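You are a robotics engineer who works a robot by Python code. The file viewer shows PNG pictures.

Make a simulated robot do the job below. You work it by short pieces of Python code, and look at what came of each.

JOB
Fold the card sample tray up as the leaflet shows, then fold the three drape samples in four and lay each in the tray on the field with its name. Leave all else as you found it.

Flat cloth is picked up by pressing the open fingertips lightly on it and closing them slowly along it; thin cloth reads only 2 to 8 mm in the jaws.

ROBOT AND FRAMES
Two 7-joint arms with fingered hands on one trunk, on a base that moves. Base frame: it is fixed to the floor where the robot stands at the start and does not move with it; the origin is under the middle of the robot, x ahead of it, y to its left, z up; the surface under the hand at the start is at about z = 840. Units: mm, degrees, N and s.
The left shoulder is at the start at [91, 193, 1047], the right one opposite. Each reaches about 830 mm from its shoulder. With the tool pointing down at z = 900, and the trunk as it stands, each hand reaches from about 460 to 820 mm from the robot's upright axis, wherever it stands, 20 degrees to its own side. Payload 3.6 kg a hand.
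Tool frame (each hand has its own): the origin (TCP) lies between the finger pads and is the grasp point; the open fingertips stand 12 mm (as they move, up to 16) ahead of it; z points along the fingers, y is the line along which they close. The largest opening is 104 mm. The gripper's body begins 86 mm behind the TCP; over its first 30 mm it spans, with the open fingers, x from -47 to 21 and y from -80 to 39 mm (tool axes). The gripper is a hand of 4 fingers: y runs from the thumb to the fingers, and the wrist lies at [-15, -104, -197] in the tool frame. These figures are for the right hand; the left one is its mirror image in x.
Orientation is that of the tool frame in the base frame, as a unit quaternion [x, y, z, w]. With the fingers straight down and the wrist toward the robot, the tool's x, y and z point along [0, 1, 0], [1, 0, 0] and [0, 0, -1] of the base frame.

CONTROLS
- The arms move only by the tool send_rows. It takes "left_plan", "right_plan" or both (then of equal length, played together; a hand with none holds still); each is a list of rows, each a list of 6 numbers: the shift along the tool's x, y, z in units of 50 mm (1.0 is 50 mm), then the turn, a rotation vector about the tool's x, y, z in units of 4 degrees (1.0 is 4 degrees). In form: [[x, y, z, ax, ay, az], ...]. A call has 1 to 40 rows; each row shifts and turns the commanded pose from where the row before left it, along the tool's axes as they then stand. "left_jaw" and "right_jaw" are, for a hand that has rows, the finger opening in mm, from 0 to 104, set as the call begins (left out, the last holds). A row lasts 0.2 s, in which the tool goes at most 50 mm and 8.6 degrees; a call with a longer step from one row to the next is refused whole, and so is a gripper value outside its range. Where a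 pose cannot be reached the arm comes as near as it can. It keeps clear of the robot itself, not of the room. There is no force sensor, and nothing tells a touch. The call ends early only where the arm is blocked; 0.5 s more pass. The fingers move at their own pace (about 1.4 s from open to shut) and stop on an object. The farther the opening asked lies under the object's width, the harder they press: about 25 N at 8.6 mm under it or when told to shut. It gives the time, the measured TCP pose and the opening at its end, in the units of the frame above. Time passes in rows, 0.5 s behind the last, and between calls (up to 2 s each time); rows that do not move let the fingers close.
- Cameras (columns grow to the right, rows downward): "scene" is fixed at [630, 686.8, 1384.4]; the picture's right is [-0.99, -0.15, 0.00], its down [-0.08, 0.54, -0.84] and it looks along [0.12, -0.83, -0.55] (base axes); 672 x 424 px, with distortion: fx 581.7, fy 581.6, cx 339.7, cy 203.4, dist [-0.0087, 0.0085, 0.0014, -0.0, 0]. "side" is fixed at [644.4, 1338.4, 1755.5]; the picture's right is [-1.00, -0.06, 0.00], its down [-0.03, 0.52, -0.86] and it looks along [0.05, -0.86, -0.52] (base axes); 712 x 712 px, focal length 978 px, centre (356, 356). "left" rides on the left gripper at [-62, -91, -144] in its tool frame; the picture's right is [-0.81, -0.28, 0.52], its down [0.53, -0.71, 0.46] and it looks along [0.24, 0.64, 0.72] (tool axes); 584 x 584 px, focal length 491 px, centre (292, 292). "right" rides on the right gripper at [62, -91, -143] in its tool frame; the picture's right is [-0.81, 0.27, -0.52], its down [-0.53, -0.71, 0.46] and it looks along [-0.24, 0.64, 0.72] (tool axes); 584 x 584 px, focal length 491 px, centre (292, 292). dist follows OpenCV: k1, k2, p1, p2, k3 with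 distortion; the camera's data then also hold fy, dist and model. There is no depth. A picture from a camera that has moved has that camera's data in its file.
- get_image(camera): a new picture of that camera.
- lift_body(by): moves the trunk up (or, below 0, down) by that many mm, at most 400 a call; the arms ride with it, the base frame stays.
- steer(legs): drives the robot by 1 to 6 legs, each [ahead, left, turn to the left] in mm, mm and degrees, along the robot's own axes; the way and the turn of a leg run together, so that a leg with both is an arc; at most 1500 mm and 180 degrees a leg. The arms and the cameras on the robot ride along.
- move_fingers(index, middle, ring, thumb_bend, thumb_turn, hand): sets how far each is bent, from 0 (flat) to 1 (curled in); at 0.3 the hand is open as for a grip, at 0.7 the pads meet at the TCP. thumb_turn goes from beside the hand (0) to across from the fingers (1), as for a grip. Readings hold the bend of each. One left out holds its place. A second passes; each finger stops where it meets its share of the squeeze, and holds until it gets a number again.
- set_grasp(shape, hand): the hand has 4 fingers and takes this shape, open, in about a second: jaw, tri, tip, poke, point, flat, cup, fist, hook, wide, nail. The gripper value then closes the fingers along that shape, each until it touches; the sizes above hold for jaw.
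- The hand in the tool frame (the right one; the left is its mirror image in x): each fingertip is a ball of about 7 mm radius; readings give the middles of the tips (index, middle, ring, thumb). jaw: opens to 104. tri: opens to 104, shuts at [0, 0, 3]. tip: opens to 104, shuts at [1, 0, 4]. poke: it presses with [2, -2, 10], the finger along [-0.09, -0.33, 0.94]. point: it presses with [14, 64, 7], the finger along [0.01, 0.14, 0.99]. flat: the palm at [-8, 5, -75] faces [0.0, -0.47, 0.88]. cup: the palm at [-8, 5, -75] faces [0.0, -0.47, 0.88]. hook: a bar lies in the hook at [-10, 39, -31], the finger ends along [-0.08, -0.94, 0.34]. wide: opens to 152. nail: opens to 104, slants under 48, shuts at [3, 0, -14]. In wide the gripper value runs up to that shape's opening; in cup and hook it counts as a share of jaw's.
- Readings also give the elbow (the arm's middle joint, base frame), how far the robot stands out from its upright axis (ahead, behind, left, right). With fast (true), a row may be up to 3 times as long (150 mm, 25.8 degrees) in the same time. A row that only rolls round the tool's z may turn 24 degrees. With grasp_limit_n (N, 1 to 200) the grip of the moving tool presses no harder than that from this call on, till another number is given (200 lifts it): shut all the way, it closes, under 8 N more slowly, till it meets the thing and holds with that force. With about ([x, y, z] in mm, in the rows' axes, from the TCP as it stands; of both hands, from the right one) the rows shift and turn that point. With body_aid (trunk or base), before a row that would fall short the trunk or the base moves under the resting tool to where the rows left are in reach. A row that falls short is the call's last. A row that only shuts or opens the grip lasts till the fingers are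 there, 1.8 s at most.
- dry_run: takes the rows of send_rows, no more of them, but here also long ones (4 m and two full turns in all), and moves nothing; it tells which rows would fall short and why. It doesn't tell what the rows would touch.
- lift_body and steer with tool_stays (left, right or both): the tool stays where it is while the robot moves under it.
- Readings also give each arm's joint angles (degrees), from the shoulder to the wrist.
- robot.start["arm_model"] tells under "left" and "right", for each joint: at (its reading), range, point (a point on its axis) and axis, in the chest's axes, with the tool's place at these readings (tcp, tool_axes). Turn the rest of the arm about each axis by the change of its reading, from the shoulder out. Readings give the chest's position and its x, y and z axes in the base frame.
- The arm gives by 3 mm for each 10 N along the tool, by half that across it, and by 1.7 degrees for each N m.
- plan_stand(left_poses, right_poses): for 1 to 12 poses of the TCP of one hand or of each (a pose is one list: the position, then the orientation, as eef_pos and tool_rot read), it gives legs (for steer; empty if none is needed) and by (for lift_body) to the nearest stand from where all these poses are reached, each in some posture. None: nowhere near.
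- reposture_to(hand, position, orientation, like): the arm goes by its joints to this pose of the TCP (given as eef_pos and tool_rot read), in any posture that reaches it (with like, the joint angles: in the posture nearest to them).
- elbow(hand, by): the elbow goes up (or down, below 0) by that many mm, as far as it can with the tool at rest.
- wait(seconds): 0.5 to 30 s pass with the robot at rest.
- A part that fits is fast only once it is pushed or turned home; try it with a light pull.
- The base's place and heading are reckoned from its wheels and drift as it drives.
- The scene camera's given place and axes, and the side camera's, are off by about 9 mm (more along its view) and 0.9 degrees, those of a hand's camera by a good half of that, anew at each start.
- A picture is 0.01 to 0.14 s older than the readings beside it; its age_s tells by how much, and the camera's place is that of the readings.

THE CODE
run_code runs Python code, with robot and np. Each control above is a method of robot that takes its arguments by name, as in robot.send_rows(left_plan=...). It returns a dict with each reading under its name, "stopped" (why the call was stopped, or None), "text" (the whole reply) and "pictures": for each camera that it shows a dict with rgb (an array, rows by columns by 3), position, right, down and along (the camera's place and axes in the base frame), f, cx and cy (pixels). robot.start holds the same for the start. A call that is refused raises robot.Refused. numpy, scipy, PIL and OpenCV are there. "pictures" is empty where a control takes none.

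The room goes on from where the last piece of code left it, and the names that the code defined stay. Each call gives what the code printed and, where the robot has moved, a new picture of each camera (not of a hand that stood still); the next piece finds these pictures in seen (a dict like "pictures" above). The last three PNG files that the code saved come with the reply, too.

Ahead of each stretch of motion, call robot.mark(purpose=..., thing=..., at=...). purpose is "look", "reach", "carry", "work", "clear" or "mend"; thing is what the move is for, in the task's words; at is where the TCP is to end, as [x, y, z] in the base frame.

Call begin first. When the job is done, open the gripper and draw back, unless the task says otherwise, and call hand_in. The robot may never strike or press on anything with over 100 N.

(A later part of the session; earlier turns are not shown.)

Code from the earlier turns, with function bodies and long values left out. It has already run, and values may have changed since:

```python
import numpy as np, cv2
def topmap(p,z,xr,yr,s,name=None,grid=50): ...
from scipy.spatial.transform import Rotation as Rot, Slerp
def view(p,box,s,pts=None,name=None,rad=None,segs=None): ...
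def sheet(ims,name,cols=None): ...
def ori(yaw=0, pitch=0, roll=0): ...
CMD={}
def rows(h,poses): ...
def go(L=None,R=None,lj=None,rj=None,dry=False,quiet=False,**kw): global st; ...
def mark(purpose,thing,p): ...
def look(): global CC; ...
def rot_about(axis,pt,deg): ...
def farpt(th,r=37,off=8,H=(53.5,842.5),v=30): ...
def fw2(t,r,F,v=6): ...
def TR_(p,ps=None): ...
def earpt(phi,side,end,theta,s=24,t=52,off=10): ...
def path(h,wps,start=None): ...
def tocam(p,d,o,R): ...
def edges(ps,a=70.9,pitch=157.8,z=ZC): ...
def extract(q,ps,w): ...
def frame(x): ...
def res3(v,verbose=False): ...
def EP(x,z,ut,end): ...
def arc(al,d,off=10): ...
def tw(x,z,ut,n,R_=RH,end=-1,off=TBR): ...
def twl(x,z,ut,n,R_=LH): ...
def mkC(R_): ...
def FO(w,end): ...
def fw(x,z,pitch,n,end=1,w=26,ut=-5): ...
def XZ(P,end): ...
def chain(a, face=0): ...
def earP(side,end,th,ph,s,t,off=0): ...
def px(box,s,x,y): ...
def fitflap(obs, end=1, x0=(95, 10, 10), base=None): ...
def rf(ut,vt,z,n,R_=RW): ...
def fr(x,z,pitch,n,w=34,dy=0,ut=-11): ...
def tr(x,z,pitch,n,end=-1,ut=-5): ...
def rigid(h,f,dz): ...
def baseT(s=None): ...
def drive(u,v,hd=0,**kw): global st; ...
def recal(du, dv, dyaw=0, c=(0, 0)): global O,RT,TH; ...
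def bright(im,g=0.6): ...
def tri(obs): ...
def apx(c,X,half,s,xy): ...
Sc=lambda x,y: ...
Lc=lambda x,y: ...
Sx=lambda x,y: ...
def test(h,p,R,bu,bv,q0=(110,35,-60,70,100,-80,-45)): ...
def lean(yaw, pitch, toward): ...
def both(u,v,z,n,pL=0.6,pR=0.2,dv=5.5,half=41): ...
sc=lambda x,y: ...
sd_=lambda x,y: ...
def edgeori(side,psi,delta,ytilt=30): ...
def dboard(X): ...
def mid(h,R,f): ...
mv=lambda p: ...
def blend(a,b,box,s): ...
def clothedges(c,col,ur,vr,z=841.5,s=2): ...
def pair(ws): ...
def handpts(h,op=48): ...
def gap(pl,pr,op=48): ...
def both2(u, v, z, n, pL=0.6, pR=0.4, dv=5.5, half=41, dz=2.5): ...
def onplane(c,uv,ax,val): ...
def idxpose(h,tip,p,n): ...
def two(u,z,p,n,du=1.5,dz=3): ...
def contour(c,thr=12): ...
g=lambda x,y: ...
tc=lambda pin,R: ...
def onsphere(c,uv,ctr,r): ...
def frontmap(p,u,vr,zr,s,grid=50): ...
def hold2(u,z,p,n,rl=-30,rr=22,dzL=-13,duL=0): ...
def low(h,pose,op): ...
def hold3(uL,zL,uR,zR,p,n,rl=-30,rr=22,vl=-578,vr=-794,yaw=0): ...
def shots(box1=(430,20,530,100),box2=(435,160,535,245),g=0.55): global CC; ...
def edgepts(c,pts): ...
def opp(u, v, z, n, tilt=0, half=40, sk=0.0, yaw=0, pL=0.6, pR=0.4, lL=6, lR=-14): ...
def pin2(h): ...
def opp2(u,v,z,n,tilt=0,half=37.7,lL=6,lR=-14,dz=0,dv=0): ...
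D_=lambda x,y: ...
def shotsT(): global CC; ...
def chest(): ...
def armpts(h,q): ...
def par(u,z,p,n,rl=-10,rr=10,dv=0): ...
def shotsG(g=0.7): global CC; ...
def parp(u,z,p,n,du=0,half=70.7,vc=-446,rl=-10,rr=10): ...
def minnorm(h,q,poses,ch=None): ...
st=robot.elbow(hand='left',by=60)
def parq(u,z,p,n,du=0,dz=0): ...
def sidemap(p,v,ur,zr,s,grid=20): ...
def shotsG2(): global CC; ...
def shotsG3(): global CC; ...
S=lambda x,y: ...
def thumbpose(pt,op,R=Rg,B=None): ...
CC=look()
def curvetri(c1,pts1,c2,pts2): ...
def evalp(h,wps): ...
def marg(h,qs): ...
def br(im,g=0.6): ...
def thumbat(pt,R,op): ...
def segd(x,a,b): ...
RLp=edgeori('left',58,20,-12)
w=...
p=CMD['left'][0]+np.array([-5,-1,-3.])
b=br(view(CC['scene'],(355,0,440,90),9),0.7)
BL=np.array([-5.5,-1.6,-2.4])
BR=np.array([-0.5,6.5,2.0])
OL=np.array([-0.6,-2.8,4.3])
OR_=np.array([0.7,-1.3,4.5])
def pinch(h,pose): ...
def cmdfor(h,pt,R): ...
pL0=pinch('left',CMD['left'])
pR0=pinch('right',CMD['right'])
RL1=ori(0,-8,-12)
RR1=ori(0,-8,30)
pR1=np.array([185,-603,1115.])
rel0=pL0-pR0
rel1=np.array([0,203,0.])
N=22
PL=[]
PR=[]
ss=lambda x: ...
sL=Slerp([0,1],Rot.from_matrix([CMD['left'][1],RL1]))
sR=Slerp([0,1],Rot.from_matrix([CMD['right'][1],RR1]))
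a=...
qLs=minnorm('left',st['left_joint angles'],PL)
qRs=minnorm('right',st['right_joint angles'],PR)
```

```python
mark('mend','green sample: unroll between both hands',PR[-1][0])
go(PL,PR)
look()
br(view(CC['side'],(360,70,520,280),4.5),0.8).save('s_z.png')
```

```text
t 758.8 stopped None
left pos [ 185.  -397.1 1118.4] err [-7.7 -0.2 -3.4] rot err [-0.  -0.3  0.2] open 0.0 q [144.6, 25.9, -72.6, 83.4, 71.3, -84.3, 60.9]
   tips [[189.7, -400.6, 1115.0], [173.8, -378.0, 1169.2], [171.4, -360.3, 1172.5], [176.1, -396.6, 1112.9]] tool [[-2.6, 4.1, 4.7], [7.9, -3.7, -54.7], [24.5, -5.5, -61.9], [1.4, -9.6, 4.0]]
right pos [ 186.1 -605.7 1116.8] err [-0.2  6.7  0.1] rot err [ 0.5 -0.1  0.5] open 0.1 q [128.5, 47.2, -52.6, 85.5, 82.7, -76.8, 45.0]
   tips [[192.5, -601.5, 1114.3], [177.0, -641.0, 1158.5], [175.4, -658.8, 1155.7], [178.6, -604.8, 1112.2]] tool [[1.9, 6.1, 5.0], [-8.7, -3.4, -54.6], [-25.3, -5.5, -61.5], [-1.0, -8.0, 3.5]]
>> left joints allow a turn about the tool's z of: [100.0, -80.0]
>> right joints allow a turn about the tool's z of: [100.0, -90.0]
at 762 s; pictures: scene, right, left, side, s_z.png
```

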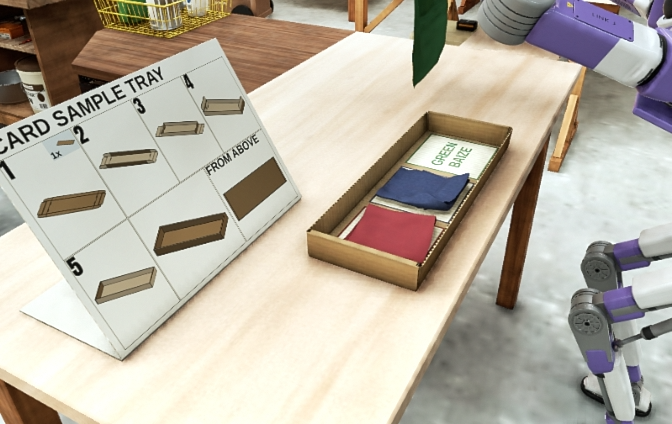

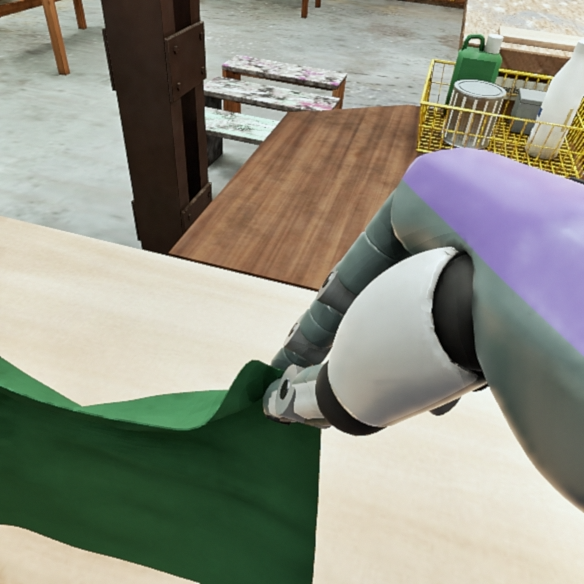

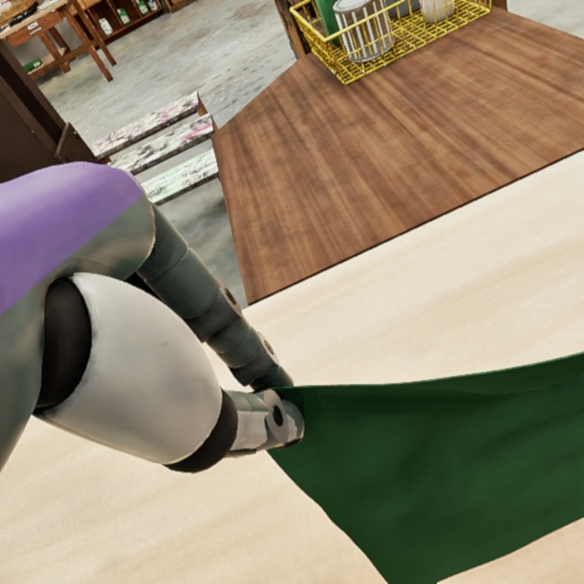

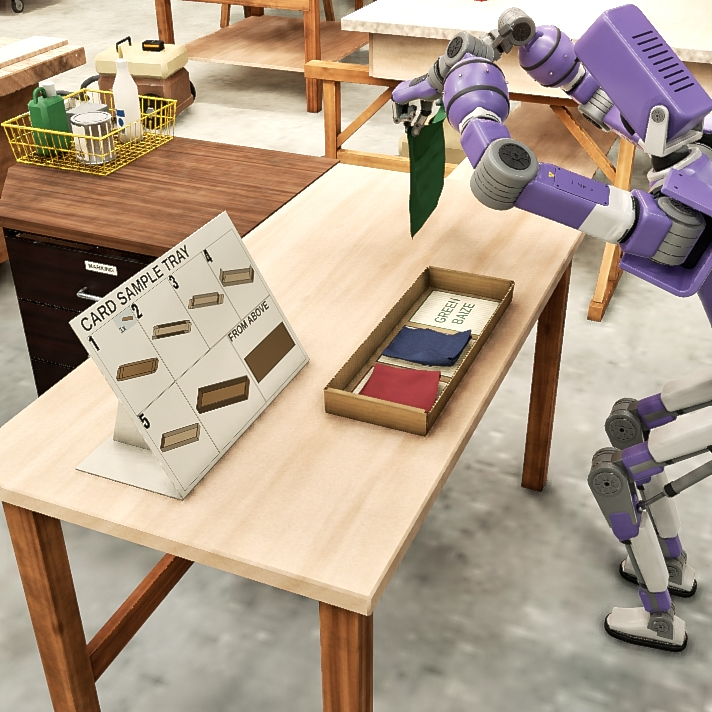

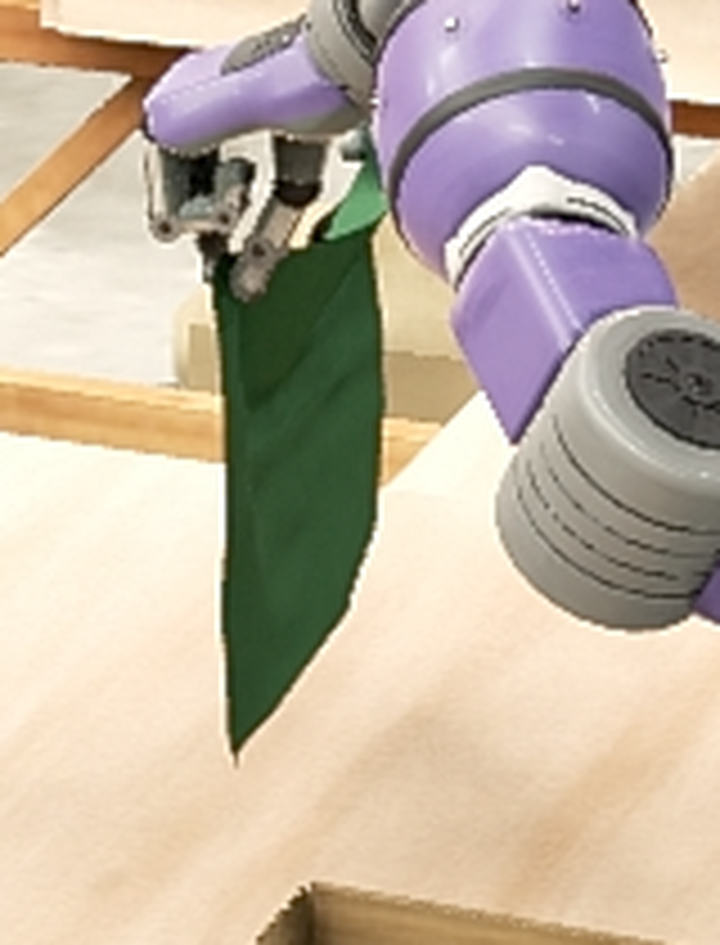

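```python
a=br(view(CC['right'],(0,300,340,584),2.6),0.6); b=br(view(CC['left'],(244,300,584,584),2.6),0.6)
sheet([b,a],'h_z.png',cols=1)
a=frontmap(CC['left'],185,(-660,-340),(860,1150),2.4); b=frontmap(CC['right'],185,(-660,-340),(860,1150),2.4)
sheet([br(a,0.7),br(b,0.7)],'f_z.png')
print('bottom-left',tri([('side',(412.3,238.5)),('scene',(413.8,86.5))]))
print('bottom-right',tri([('side',(437.5,205)),('scene',(438,61))]))
```

```text
bottom-left (array([ 165.4, -378.3,  890.3]), [0.0, 0.0])
bottom-right (array([ 184.9, -594.8,  880.7]), [0.2, 0.2])
at 762 s; pictures: h_z.png, f_z.png
```

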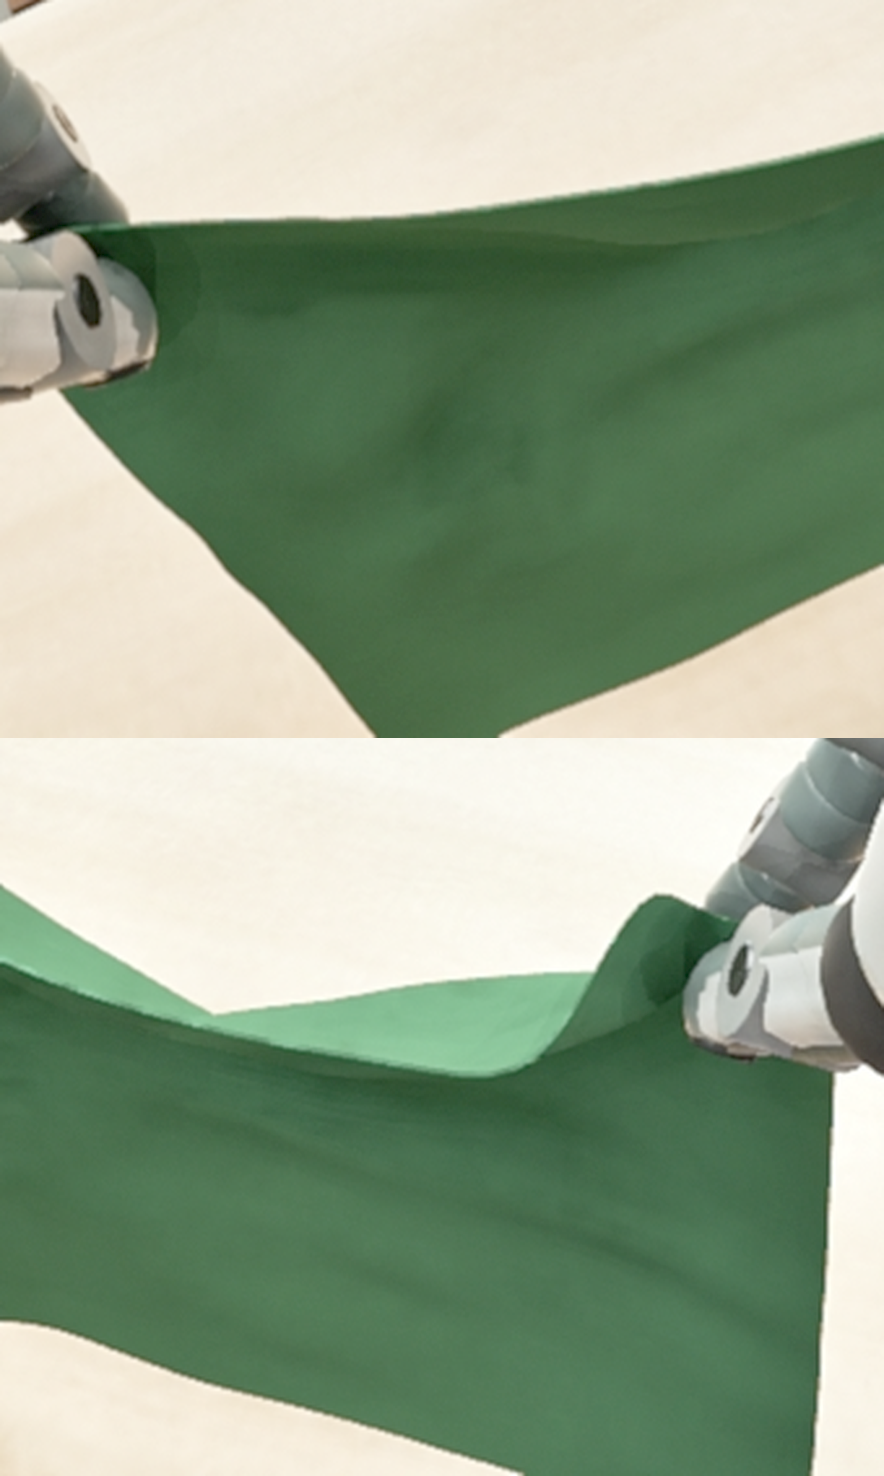

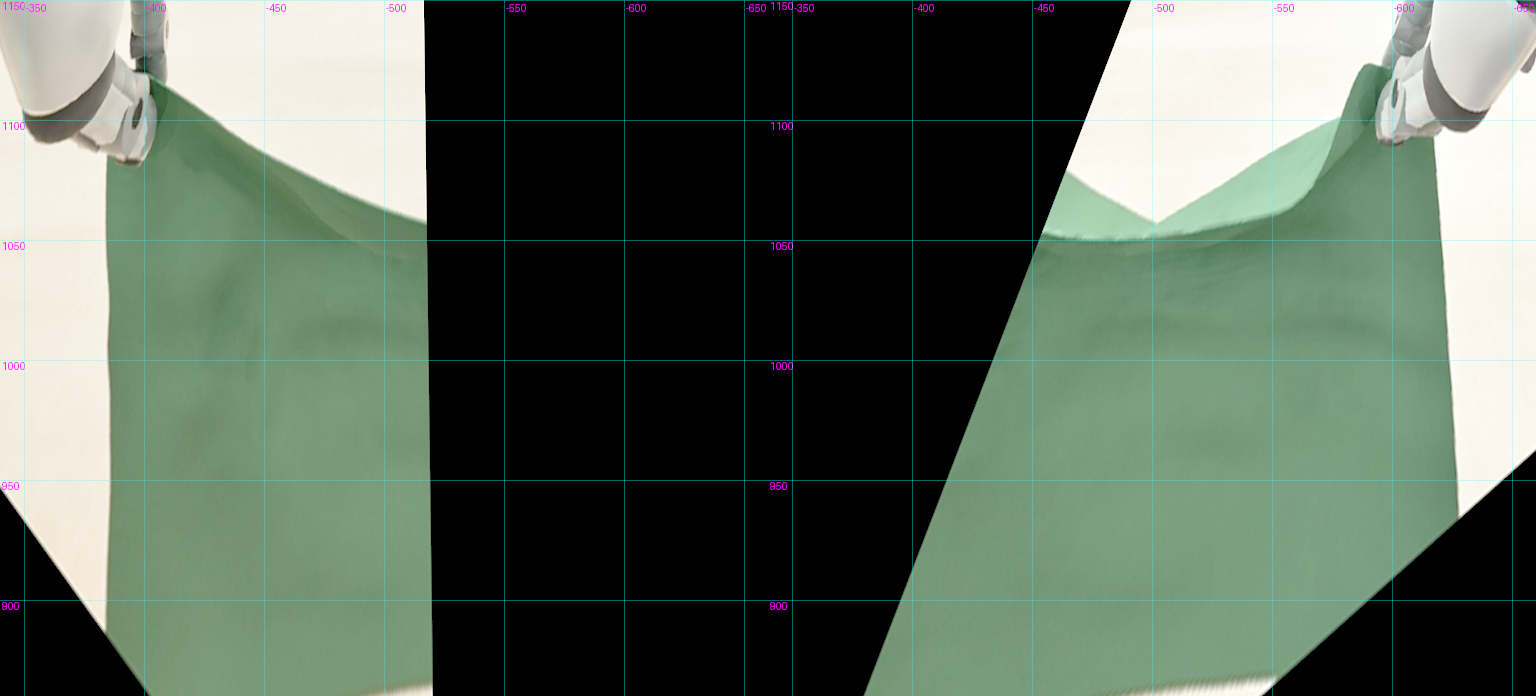

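```python
BL=np.array([-7.5,-0.4,-3.2]); BR=np.array([-0.3,6.6,0.3]); OR_=np.array([0.5,-1.0,4.3])
def hold(u,z,p,n,rl=-22,rr=40,vl=-393,vr=-609,duL=0,dzL=0):
    RL=ori(0,p,rl);RR=ori(0,p,rr)
    return (cmdfor('left',(u+duL,vl,z+dzL),RL),RL,n),(cmdfor('right',(u,vr,z),RR),RR,n)
a,b=hold(180,1090,-8,6)
mark('mend','green sample: lay the lower half',b[0])
go([a],[b])
look()
a=frontmap(CC['left'],180,(-660,-340),(840,1130),2.4); b=frontmap(CC['right'],180,(-660,-340),(840,1130),2.4)
sheet([br(a,0.7),br(b,0.7)],'f_z.png')
a=br(view(CC['side'],(380,90,480,280),5),0.7); b=br(view(CC['scene'],(380,0,480,130),6),0.7)
sheet([a,b],'s_z.png')
```

```text
t 764.7 stopped None
left pos [ 180.6 -391.4 1094.7] err [-9.1 -1.  -2.6] rot err [-0.  -0.3  0.3] open 0.0 q [139.1, 33.3, -70.9, 91.1, 72.7, -75.8, 65.7]
   tips [[185.2, -395.6, 1091.9], [169.9, -363.7, 1141.4], [168.0, -345.6, 1141.6], [172.6, -391.9, 1089.2]] tool [[-2.6, 4.1, 4.7], [7.9, -3.7, -54.7], [24.5, -5.5, -61.9], [1.2, -8.7, 4.1]]
right pos [ 181.2 -612.4 1093.7] err [0.3 6.4 0.9] rot err [ 0.3 -0.3  0.5] open 0.1 q [120.6, 53.1, -49.8, 89.2, 89.7, -67.5, 44.9]
   tips [[187.5, -607.6, 1092.0], [173.0, -654.4, 1128.8], [171.8, -671.5, 1123.1], [173.7, -610.9, 1089.3]] tool [[1.9, 6.1, 5.0], [-8.7, -3.4, -54.6], [-25.3, -5.5, -61.5], [-1.0, -8.0, 3.5]]
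>> left joints allow a turn about the tool's z of: [110.0, -100.0]
>> right joints allow a turn about the tool's z of: [110.0, -90.0]
at 768 s; pictures: scene, right, left, side, f_z.png, s_z.png
```

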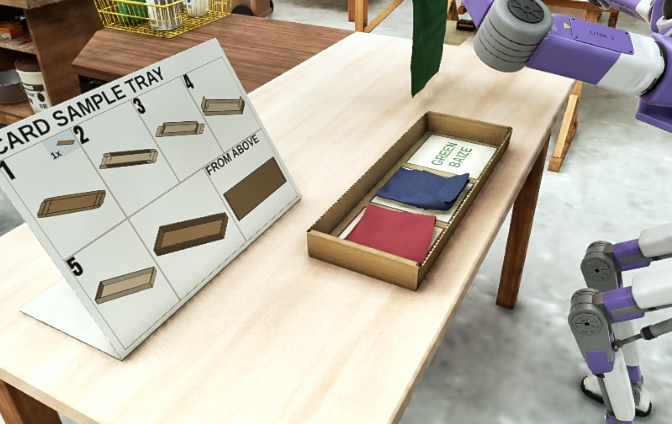

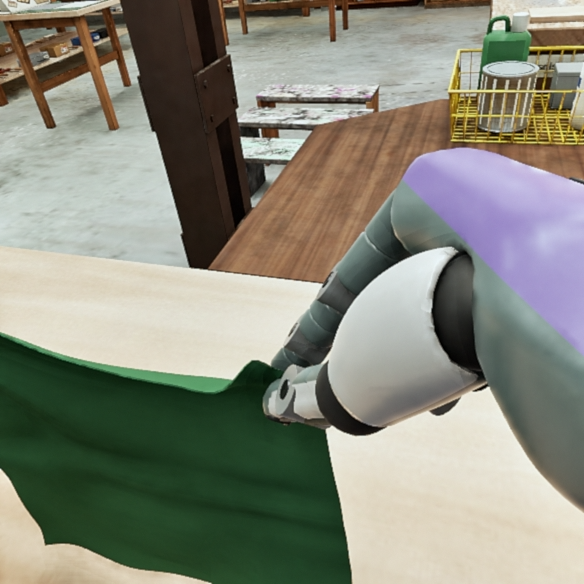

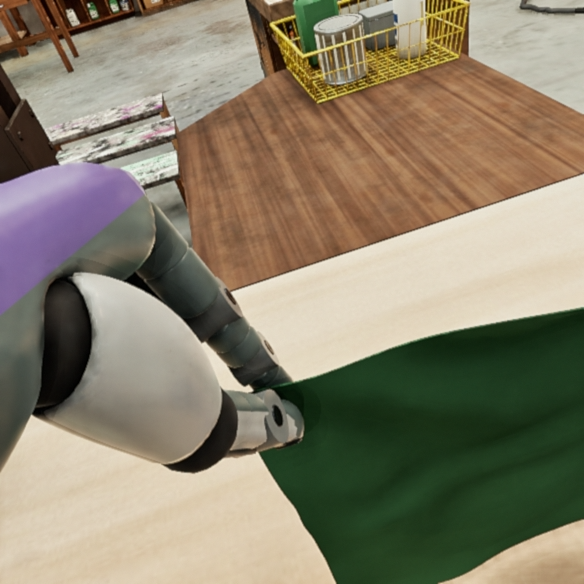

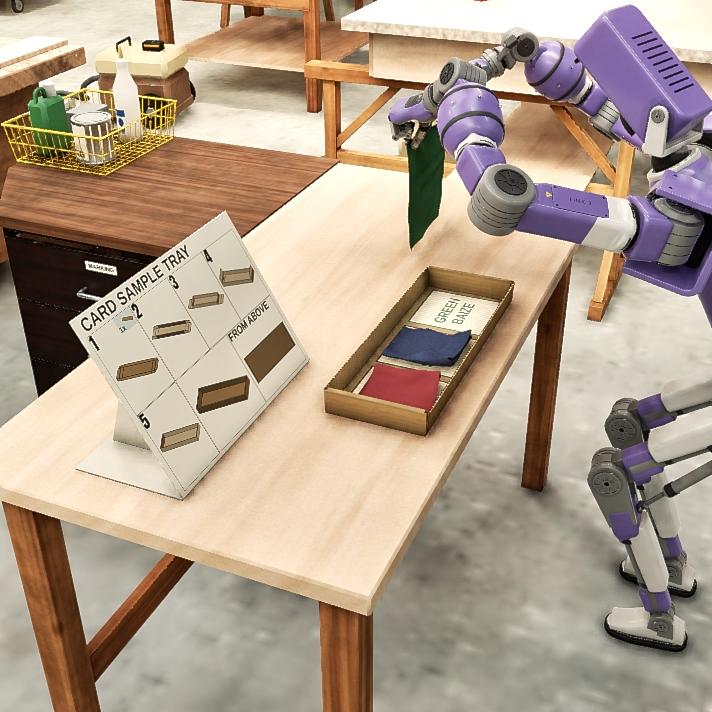

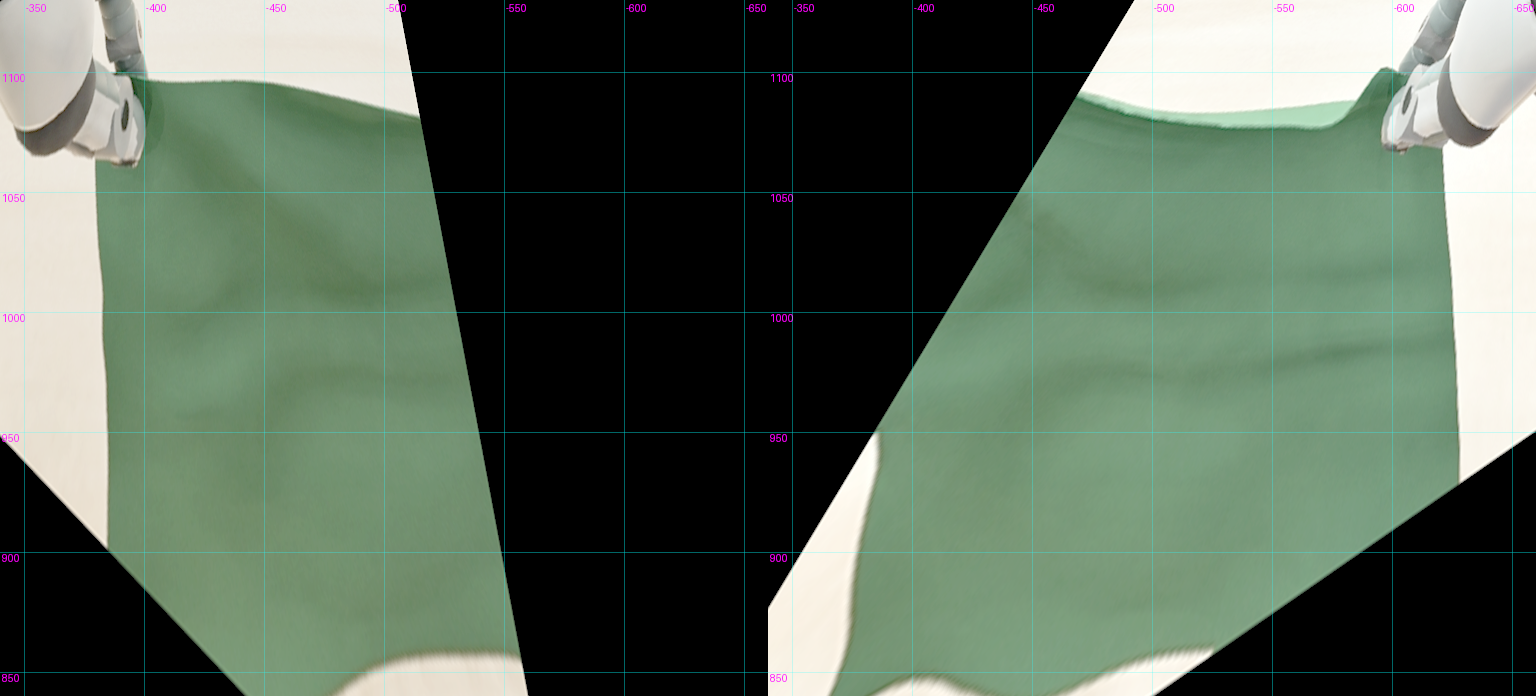

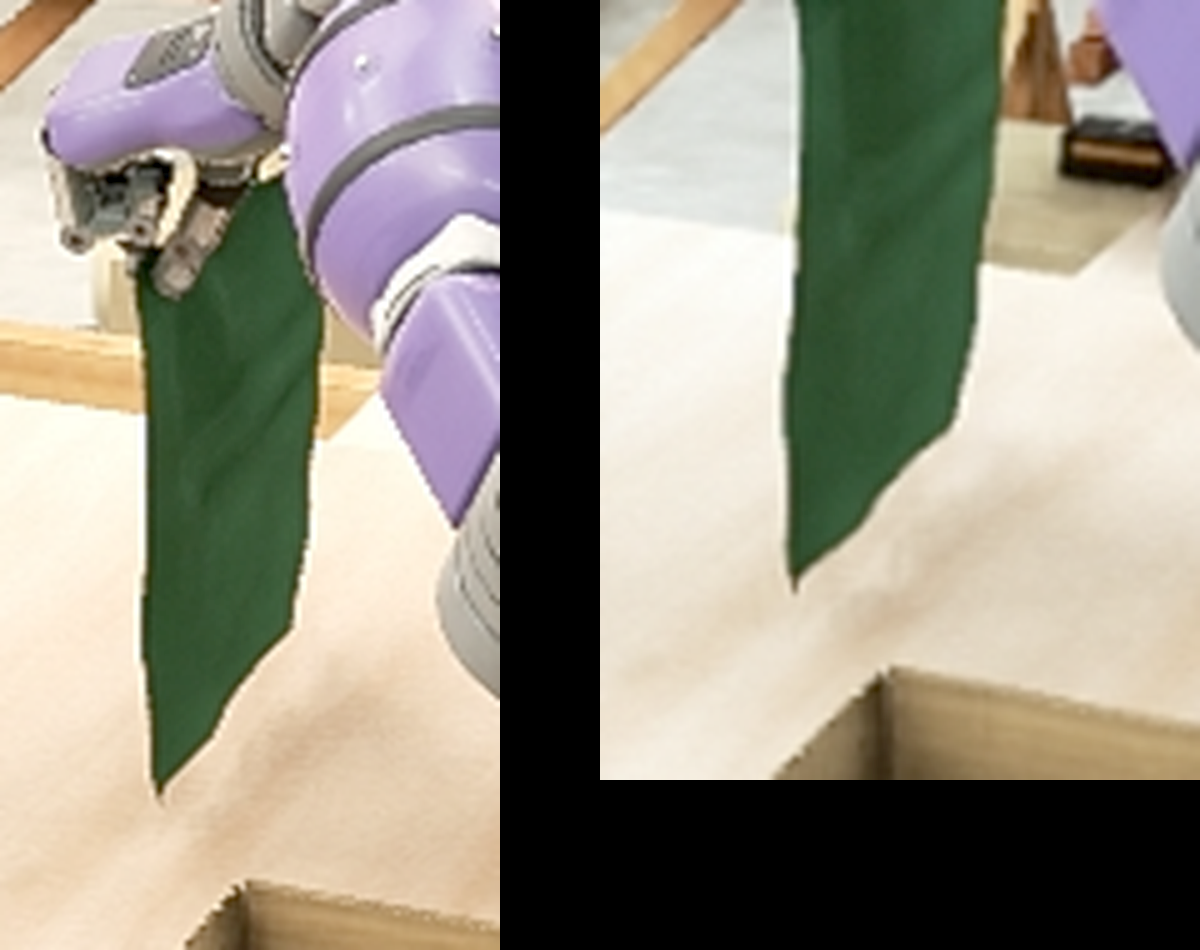

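```python
print('BL',tri([('side',(411.5,249.7)),('scene',(412,98)),('right',(45,545))]))
for v in (-620,-630): print('BR',onplane('side',(438.2,215.2),1,v),onplane('scene',(438.5,71),1,v))
print(CC['left']['position'].round(),CC['right']['position'].round())
hl=[(441,584),(470,575),(500,555),(540,538),(584,528)]
hr=[(45,545),(75,545),(100,552),(135,563),(170,572),(210,583)]
o=curvetri('left',hl,'right',hr)
br(view(CC['right'],(0,420,400,584),3),0.7).save('r_z.png')
```

```text
BL (array([ 169.8, -385.7,  859.6]), [0.5, 0.5, 0.6])
BR [ 190.  -620.   844.8] [ 190.  -620.   845.1]
BR [ 193.4 -630.   840.4] [ 193.3 -630.   841.4]
[  70. -405. 1233.] [  68. -660. 1230.]
(441, 584) [ 155.1 -440.9  921.2] 0.2 0.48 310
(470, 575) [ 148.7 -454.   942.3] 0.1 0.38 292
(500, 555) [ 155.3 -475.3  931.9] 0.1 1.92 290
(540, 538) [ 160.6 -504.   916.6] 0.2 3.42 293
(584, 528) [ 136.4 -498.7  993.8] 0.2 0.9 247
at 768 s; pictures: r_z.png
```

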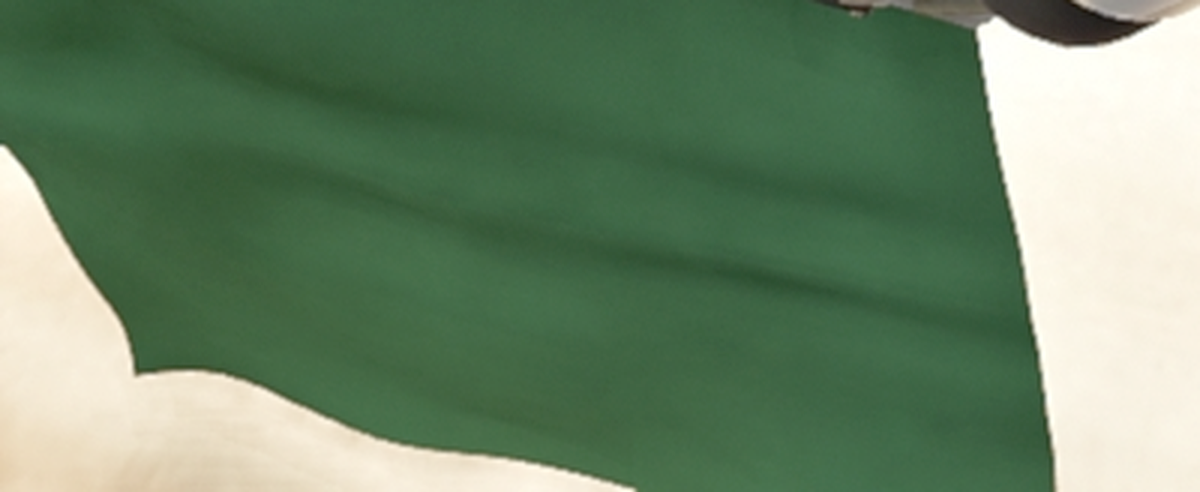

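```python
BL=np.array([-8.0,-1.0,-2.8]); BR=np.array([0.3,6.4,0.9])
seq=[(171,1074,-10,2),(153,1058,-12,2),(120,1028,-14,3),(86,994,-14,3),(54,961,-10,4)]
ws=[hold(u,z,p,n,dzL=-1.5) for u,z,p,n in seq]
wL=[w[0] for w in ws]; wR=[w[1] for w in ws]
evalp('left',wL); evalp('right',wR)
r=robot.dry_run(left_plan=rows('left',path('left',wL)),right_plan=rows('right',path('right',wR))); print(r['text'][:60])
if 'every row' in r['text']:
    mark('mend','green sample: lay the lower half',wR[-1][0])
    go(wL,wR)
    look()
    ims=[topmap(CC[c],841,(0,260),(-680,-330),2.2) for c in ('left','right','side','scene')]
    sheet([br(i,0.75) for i in ims],'t_z.png',cols=2)
```

```text
left q end [127.  48. -76. 131.  56. -76.  91.] min/max q6 -76 -73 elbow [-125.  -24. 1063.] min elbow z 1063.0
right q end [ 96.  84. -51. 128.  84. -40.  57.] min/max q6 -66 -40 elbow [-300. -930. 1037.] min elbow z 1024.0
every row is in reach
left fingertips at the last pose, as n
t 774.7 stopped None
left pos [  57.3 -391.8  962. ] err [-6.8 -2.  -4.5] rot err [-0.2 -0.8  0.5] open 0.0 q [127.8, 48.0, -76.6, 133.1, 54.5, -76.6, 94.0]
   tips [[62.0, -395.9, 959.5], [44.4, -364.0, 1008.1], [42.4, -345.9, 1008.2], [49.5, -392.3, 956.2]] tool [[-2.6, 4.1, 4.7], [7.9, -3.7, -54.7], [24.5, -5.5, -61.9], [1.2, -8.7, 4.1]]
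right pos [  54.8 -613.6  964.9] err [0.6 4.9 1.7] rot err [0.4 0.  0.9] open 0.1 q [98.5, 83.3, -53.1, 127.6, 85.4, -39.9, 56.8]
   tips [[61.2, -608.8, 963.4], [45.9, -655.8, 999.7], [45.0, -672.9, 993.9], [47.5, -612.2, 960.3]] tool [[1.9, 6.1, 5.0], [-8.7, -3.4, -54.6], [-25.3, -5.5, -61.5], [-1.0, -8.0, 3.5]]
>> left joints allow a turn about the tool's z of: [240.0, -90.0]
>> right joints allow a turn about the tool's z of: [130.0, -10.0]
at 778 s; pictures: scene, right, left, side, t_z.png
```

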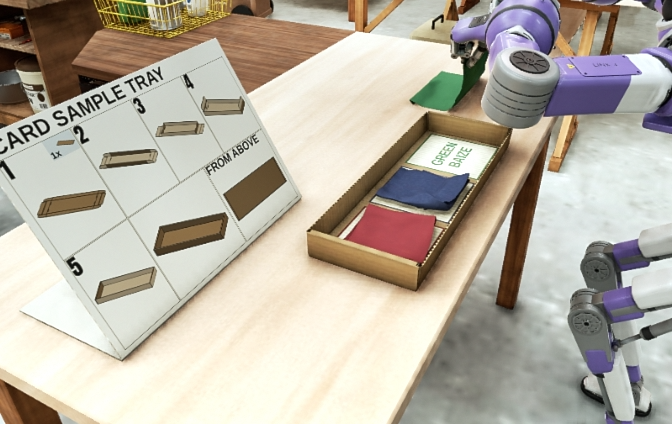

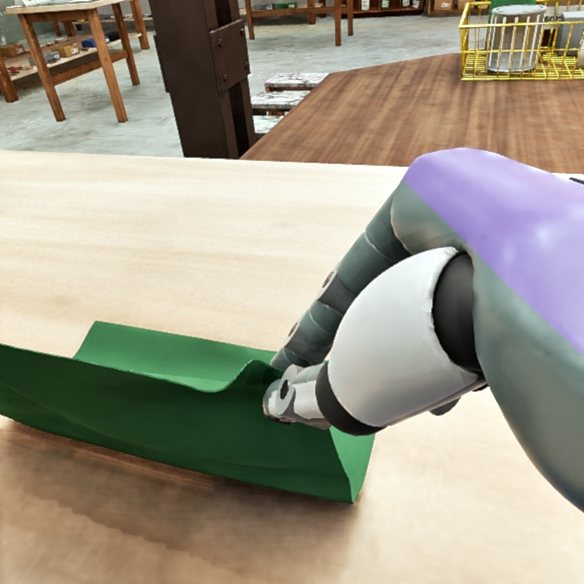

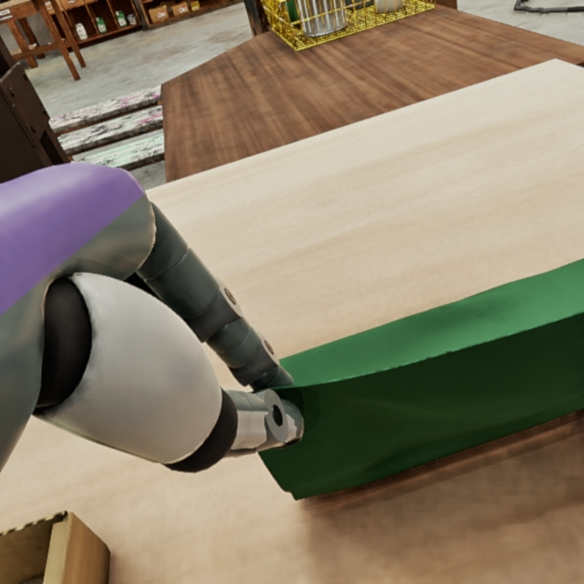

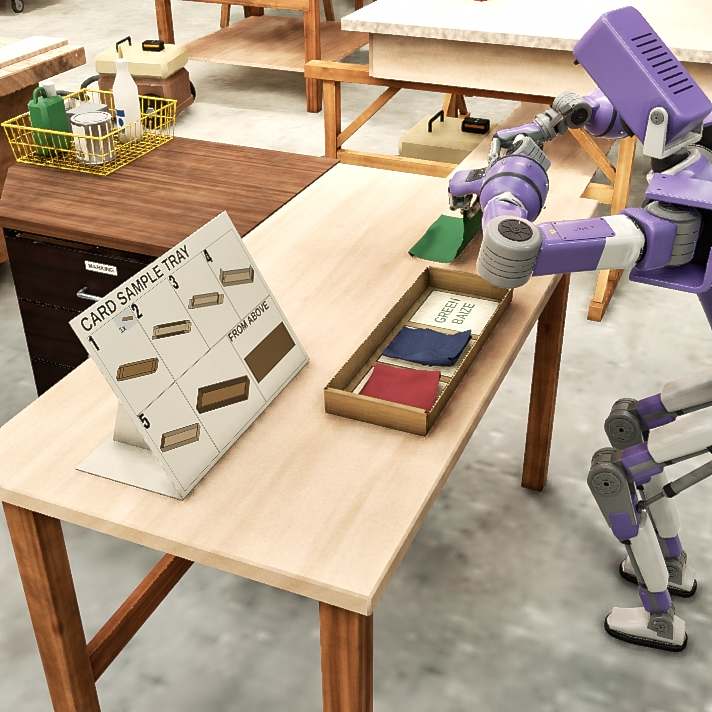

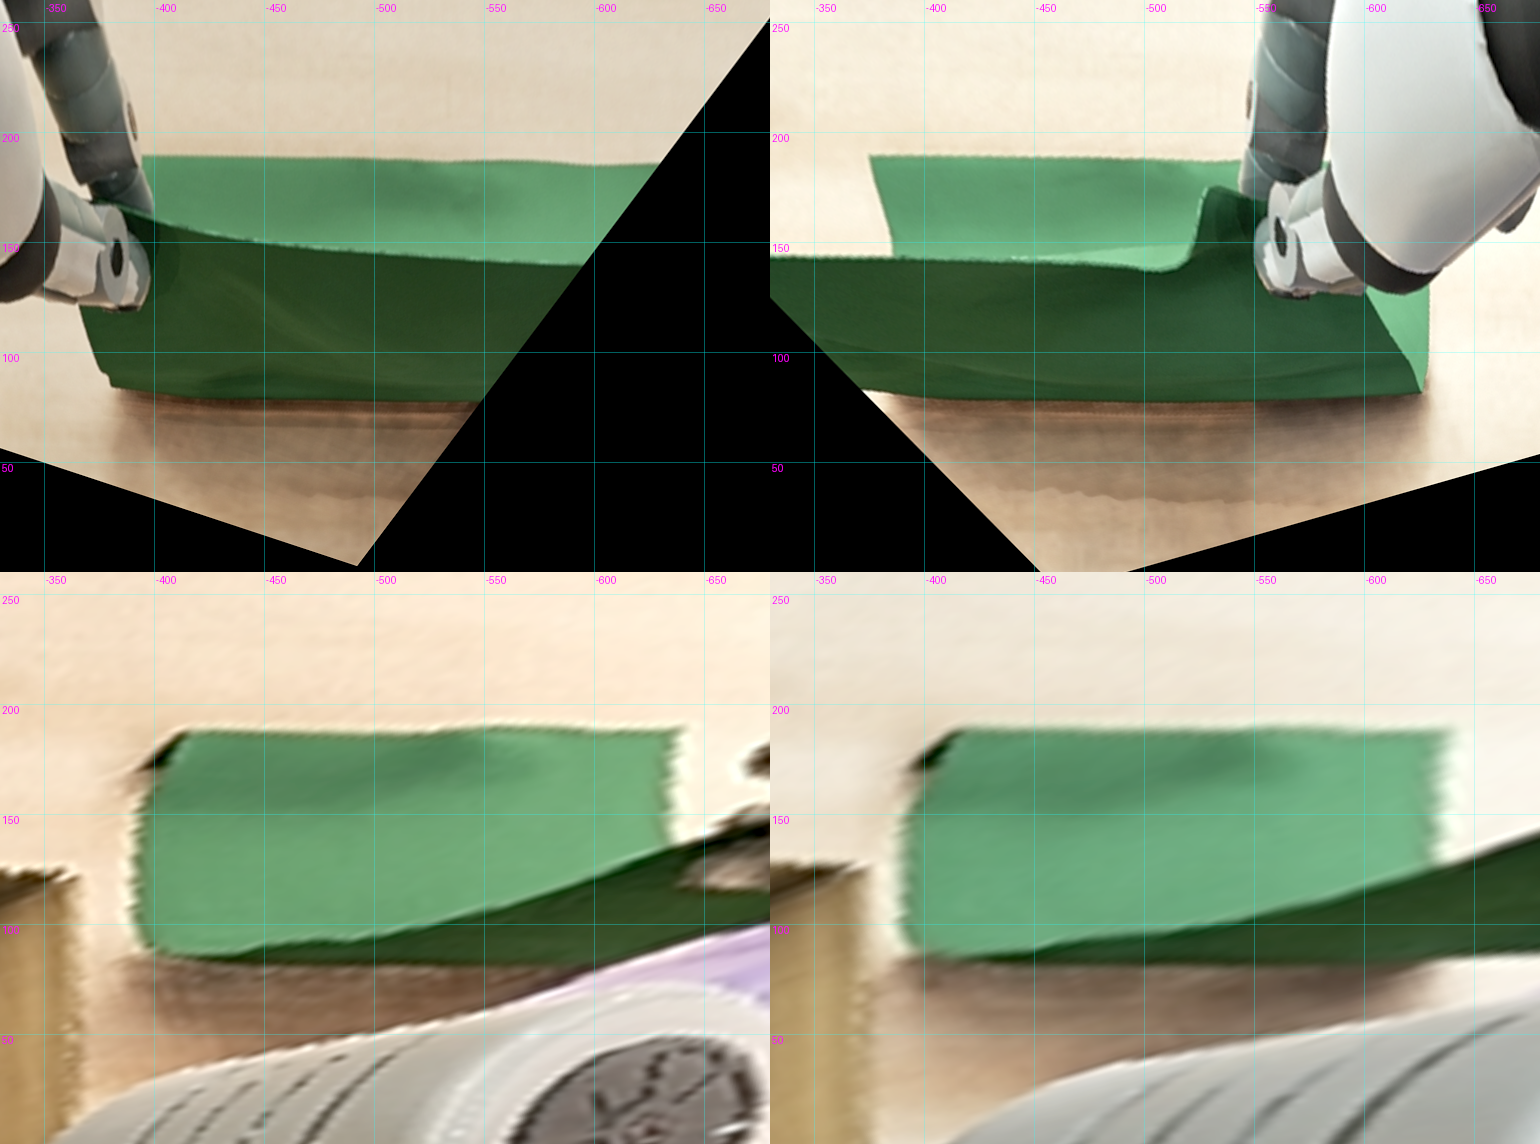

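```python
a=br(view(CC['side'],(398,235,448,275),14),0.7); b=br(view(CC['scene'],(400,80,450,120),14),0.7)
c=br(view(CC['right'],(50,300,170,390),5.8),0.7); d=br(view(CC['left'],(250,320,370,410),5.8),0.7)
sheet([a,b,c,d],'s_z.png',cols=2)
print(tri([('left',(279.5,359)),('right',(96,320.5))]))
```

```text
(array([ 171.7, -395.8,  859. ]), [0.3, 0.3])
at 778 s; pictures: s_z.png
```

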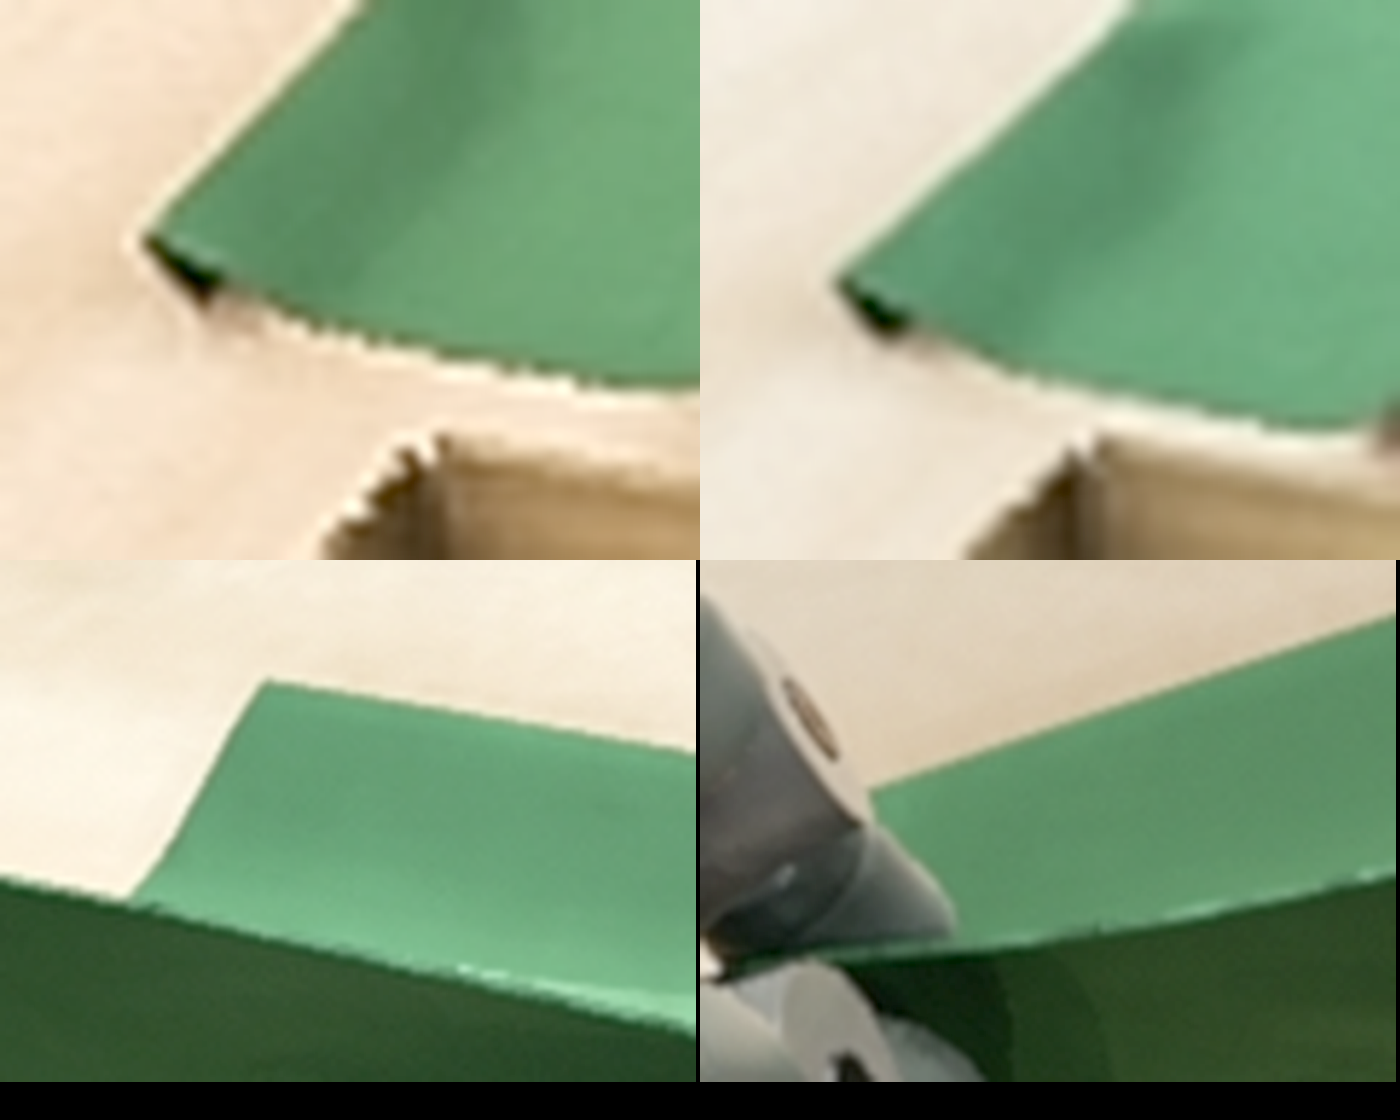

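```python
BL=np.array([-6.8,-2.0,-4.5]); BR=np.array([0.6,4.9,1.7])
seq=[(28,974,-5,3),(-2,982,2,5)]
ws=[hold(u,z,p,n,dzL=-1.5) for u,z,p,n in seq]
wL=[w[0] for w in ws]; wR=[w[1] for w in ws]
evalp('left',wL); evalp('right',wR)
r=robot.dry_run(left_plan=rows('left',path('left',wL)),right_plan=rows('right',path('right',wR))); print(r['text'][:200])
def tops(box=((-40,220),(-680,-330)),z=841,s=2.2,cs=('left','right','side','scene'),name='t_z.png'):
    sheet([br(topmap(CC[c],z,box[0],box[1],s),0.75) for c in cs],name,cols=2)
if 'every row' in r['text']:
    mark('mend','green sample: unroll the curled far edge',wR[-1][0])
    go(wL,wR)
    look(); tops()
```

```text
left q end [134.  48. -72. 132.  77. -83.  93.] min/max q6 -83 -77 elbow [-129.  -26. 1089.] min elbow z 1069.0
right q end [103.  87. -49. 132.  98. -54.  61.] min/max q6 -54 -42 elbow [-315. -934. 1050.] min elbow z 1039.0
every row is in reach
left fingertips at the last pose, as now bent (base frame): [[493.0, -550.0, 981.0], [498.0, -518.0, 1032.0], [502.0, -501.0, 1032.0], [482.0, -543.0, 980.0]]
right fingertips at
t 783.4 stopped None
left pos [   1.3 -390.6  983.2] err [-6.5 -1.8 -5.5] rot err [-0.  -0.7 -0. ] open 0.0 q [132.5, 47.5, -70.6, 133.7, 75.0, -83.7, 94.9]
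   tips [[5.3, -394.8, 979.7], [-1.3, -362.8, 1031.0], [-3.1, -344.7, 1031.5], [-7.5, -391.1, 979.2]] tool [[-2.6, 4.1, 4.7], [7.9, -3.7, -54.7], [24.5, -5.5, -61.9], [1.2, -8.7, 4.1]]
right pos [  -2.  -612.7  984.8] err [-0.5  4.3  1.6] rot err [ 0.  -0.1  0.9] open 0.1 q [102.9, 86.4, -48.1, 131.3, 98.7, -54.5, 60.3]
   tips [[3.9, -608.0, 982.0], [-3.6, -654.6, 1021.1], [-5.6, -671.7, 1015.8], [-10.2, -611.4, 981.7]] tool [[1.9, 6.1, 5.0], [-8.7, -3.4, -54.6], [-25.3, -5.5, -61.5], [-1.0, -8.0, 3.5]]
>> left joints allow a turn about the tool's z of: [240.0, -110.0]
>> right joints allow a turn about the tool's z of: [150.0, -210.0]
at 787 s; pictures: scene, right, left, side, t_z.png
```

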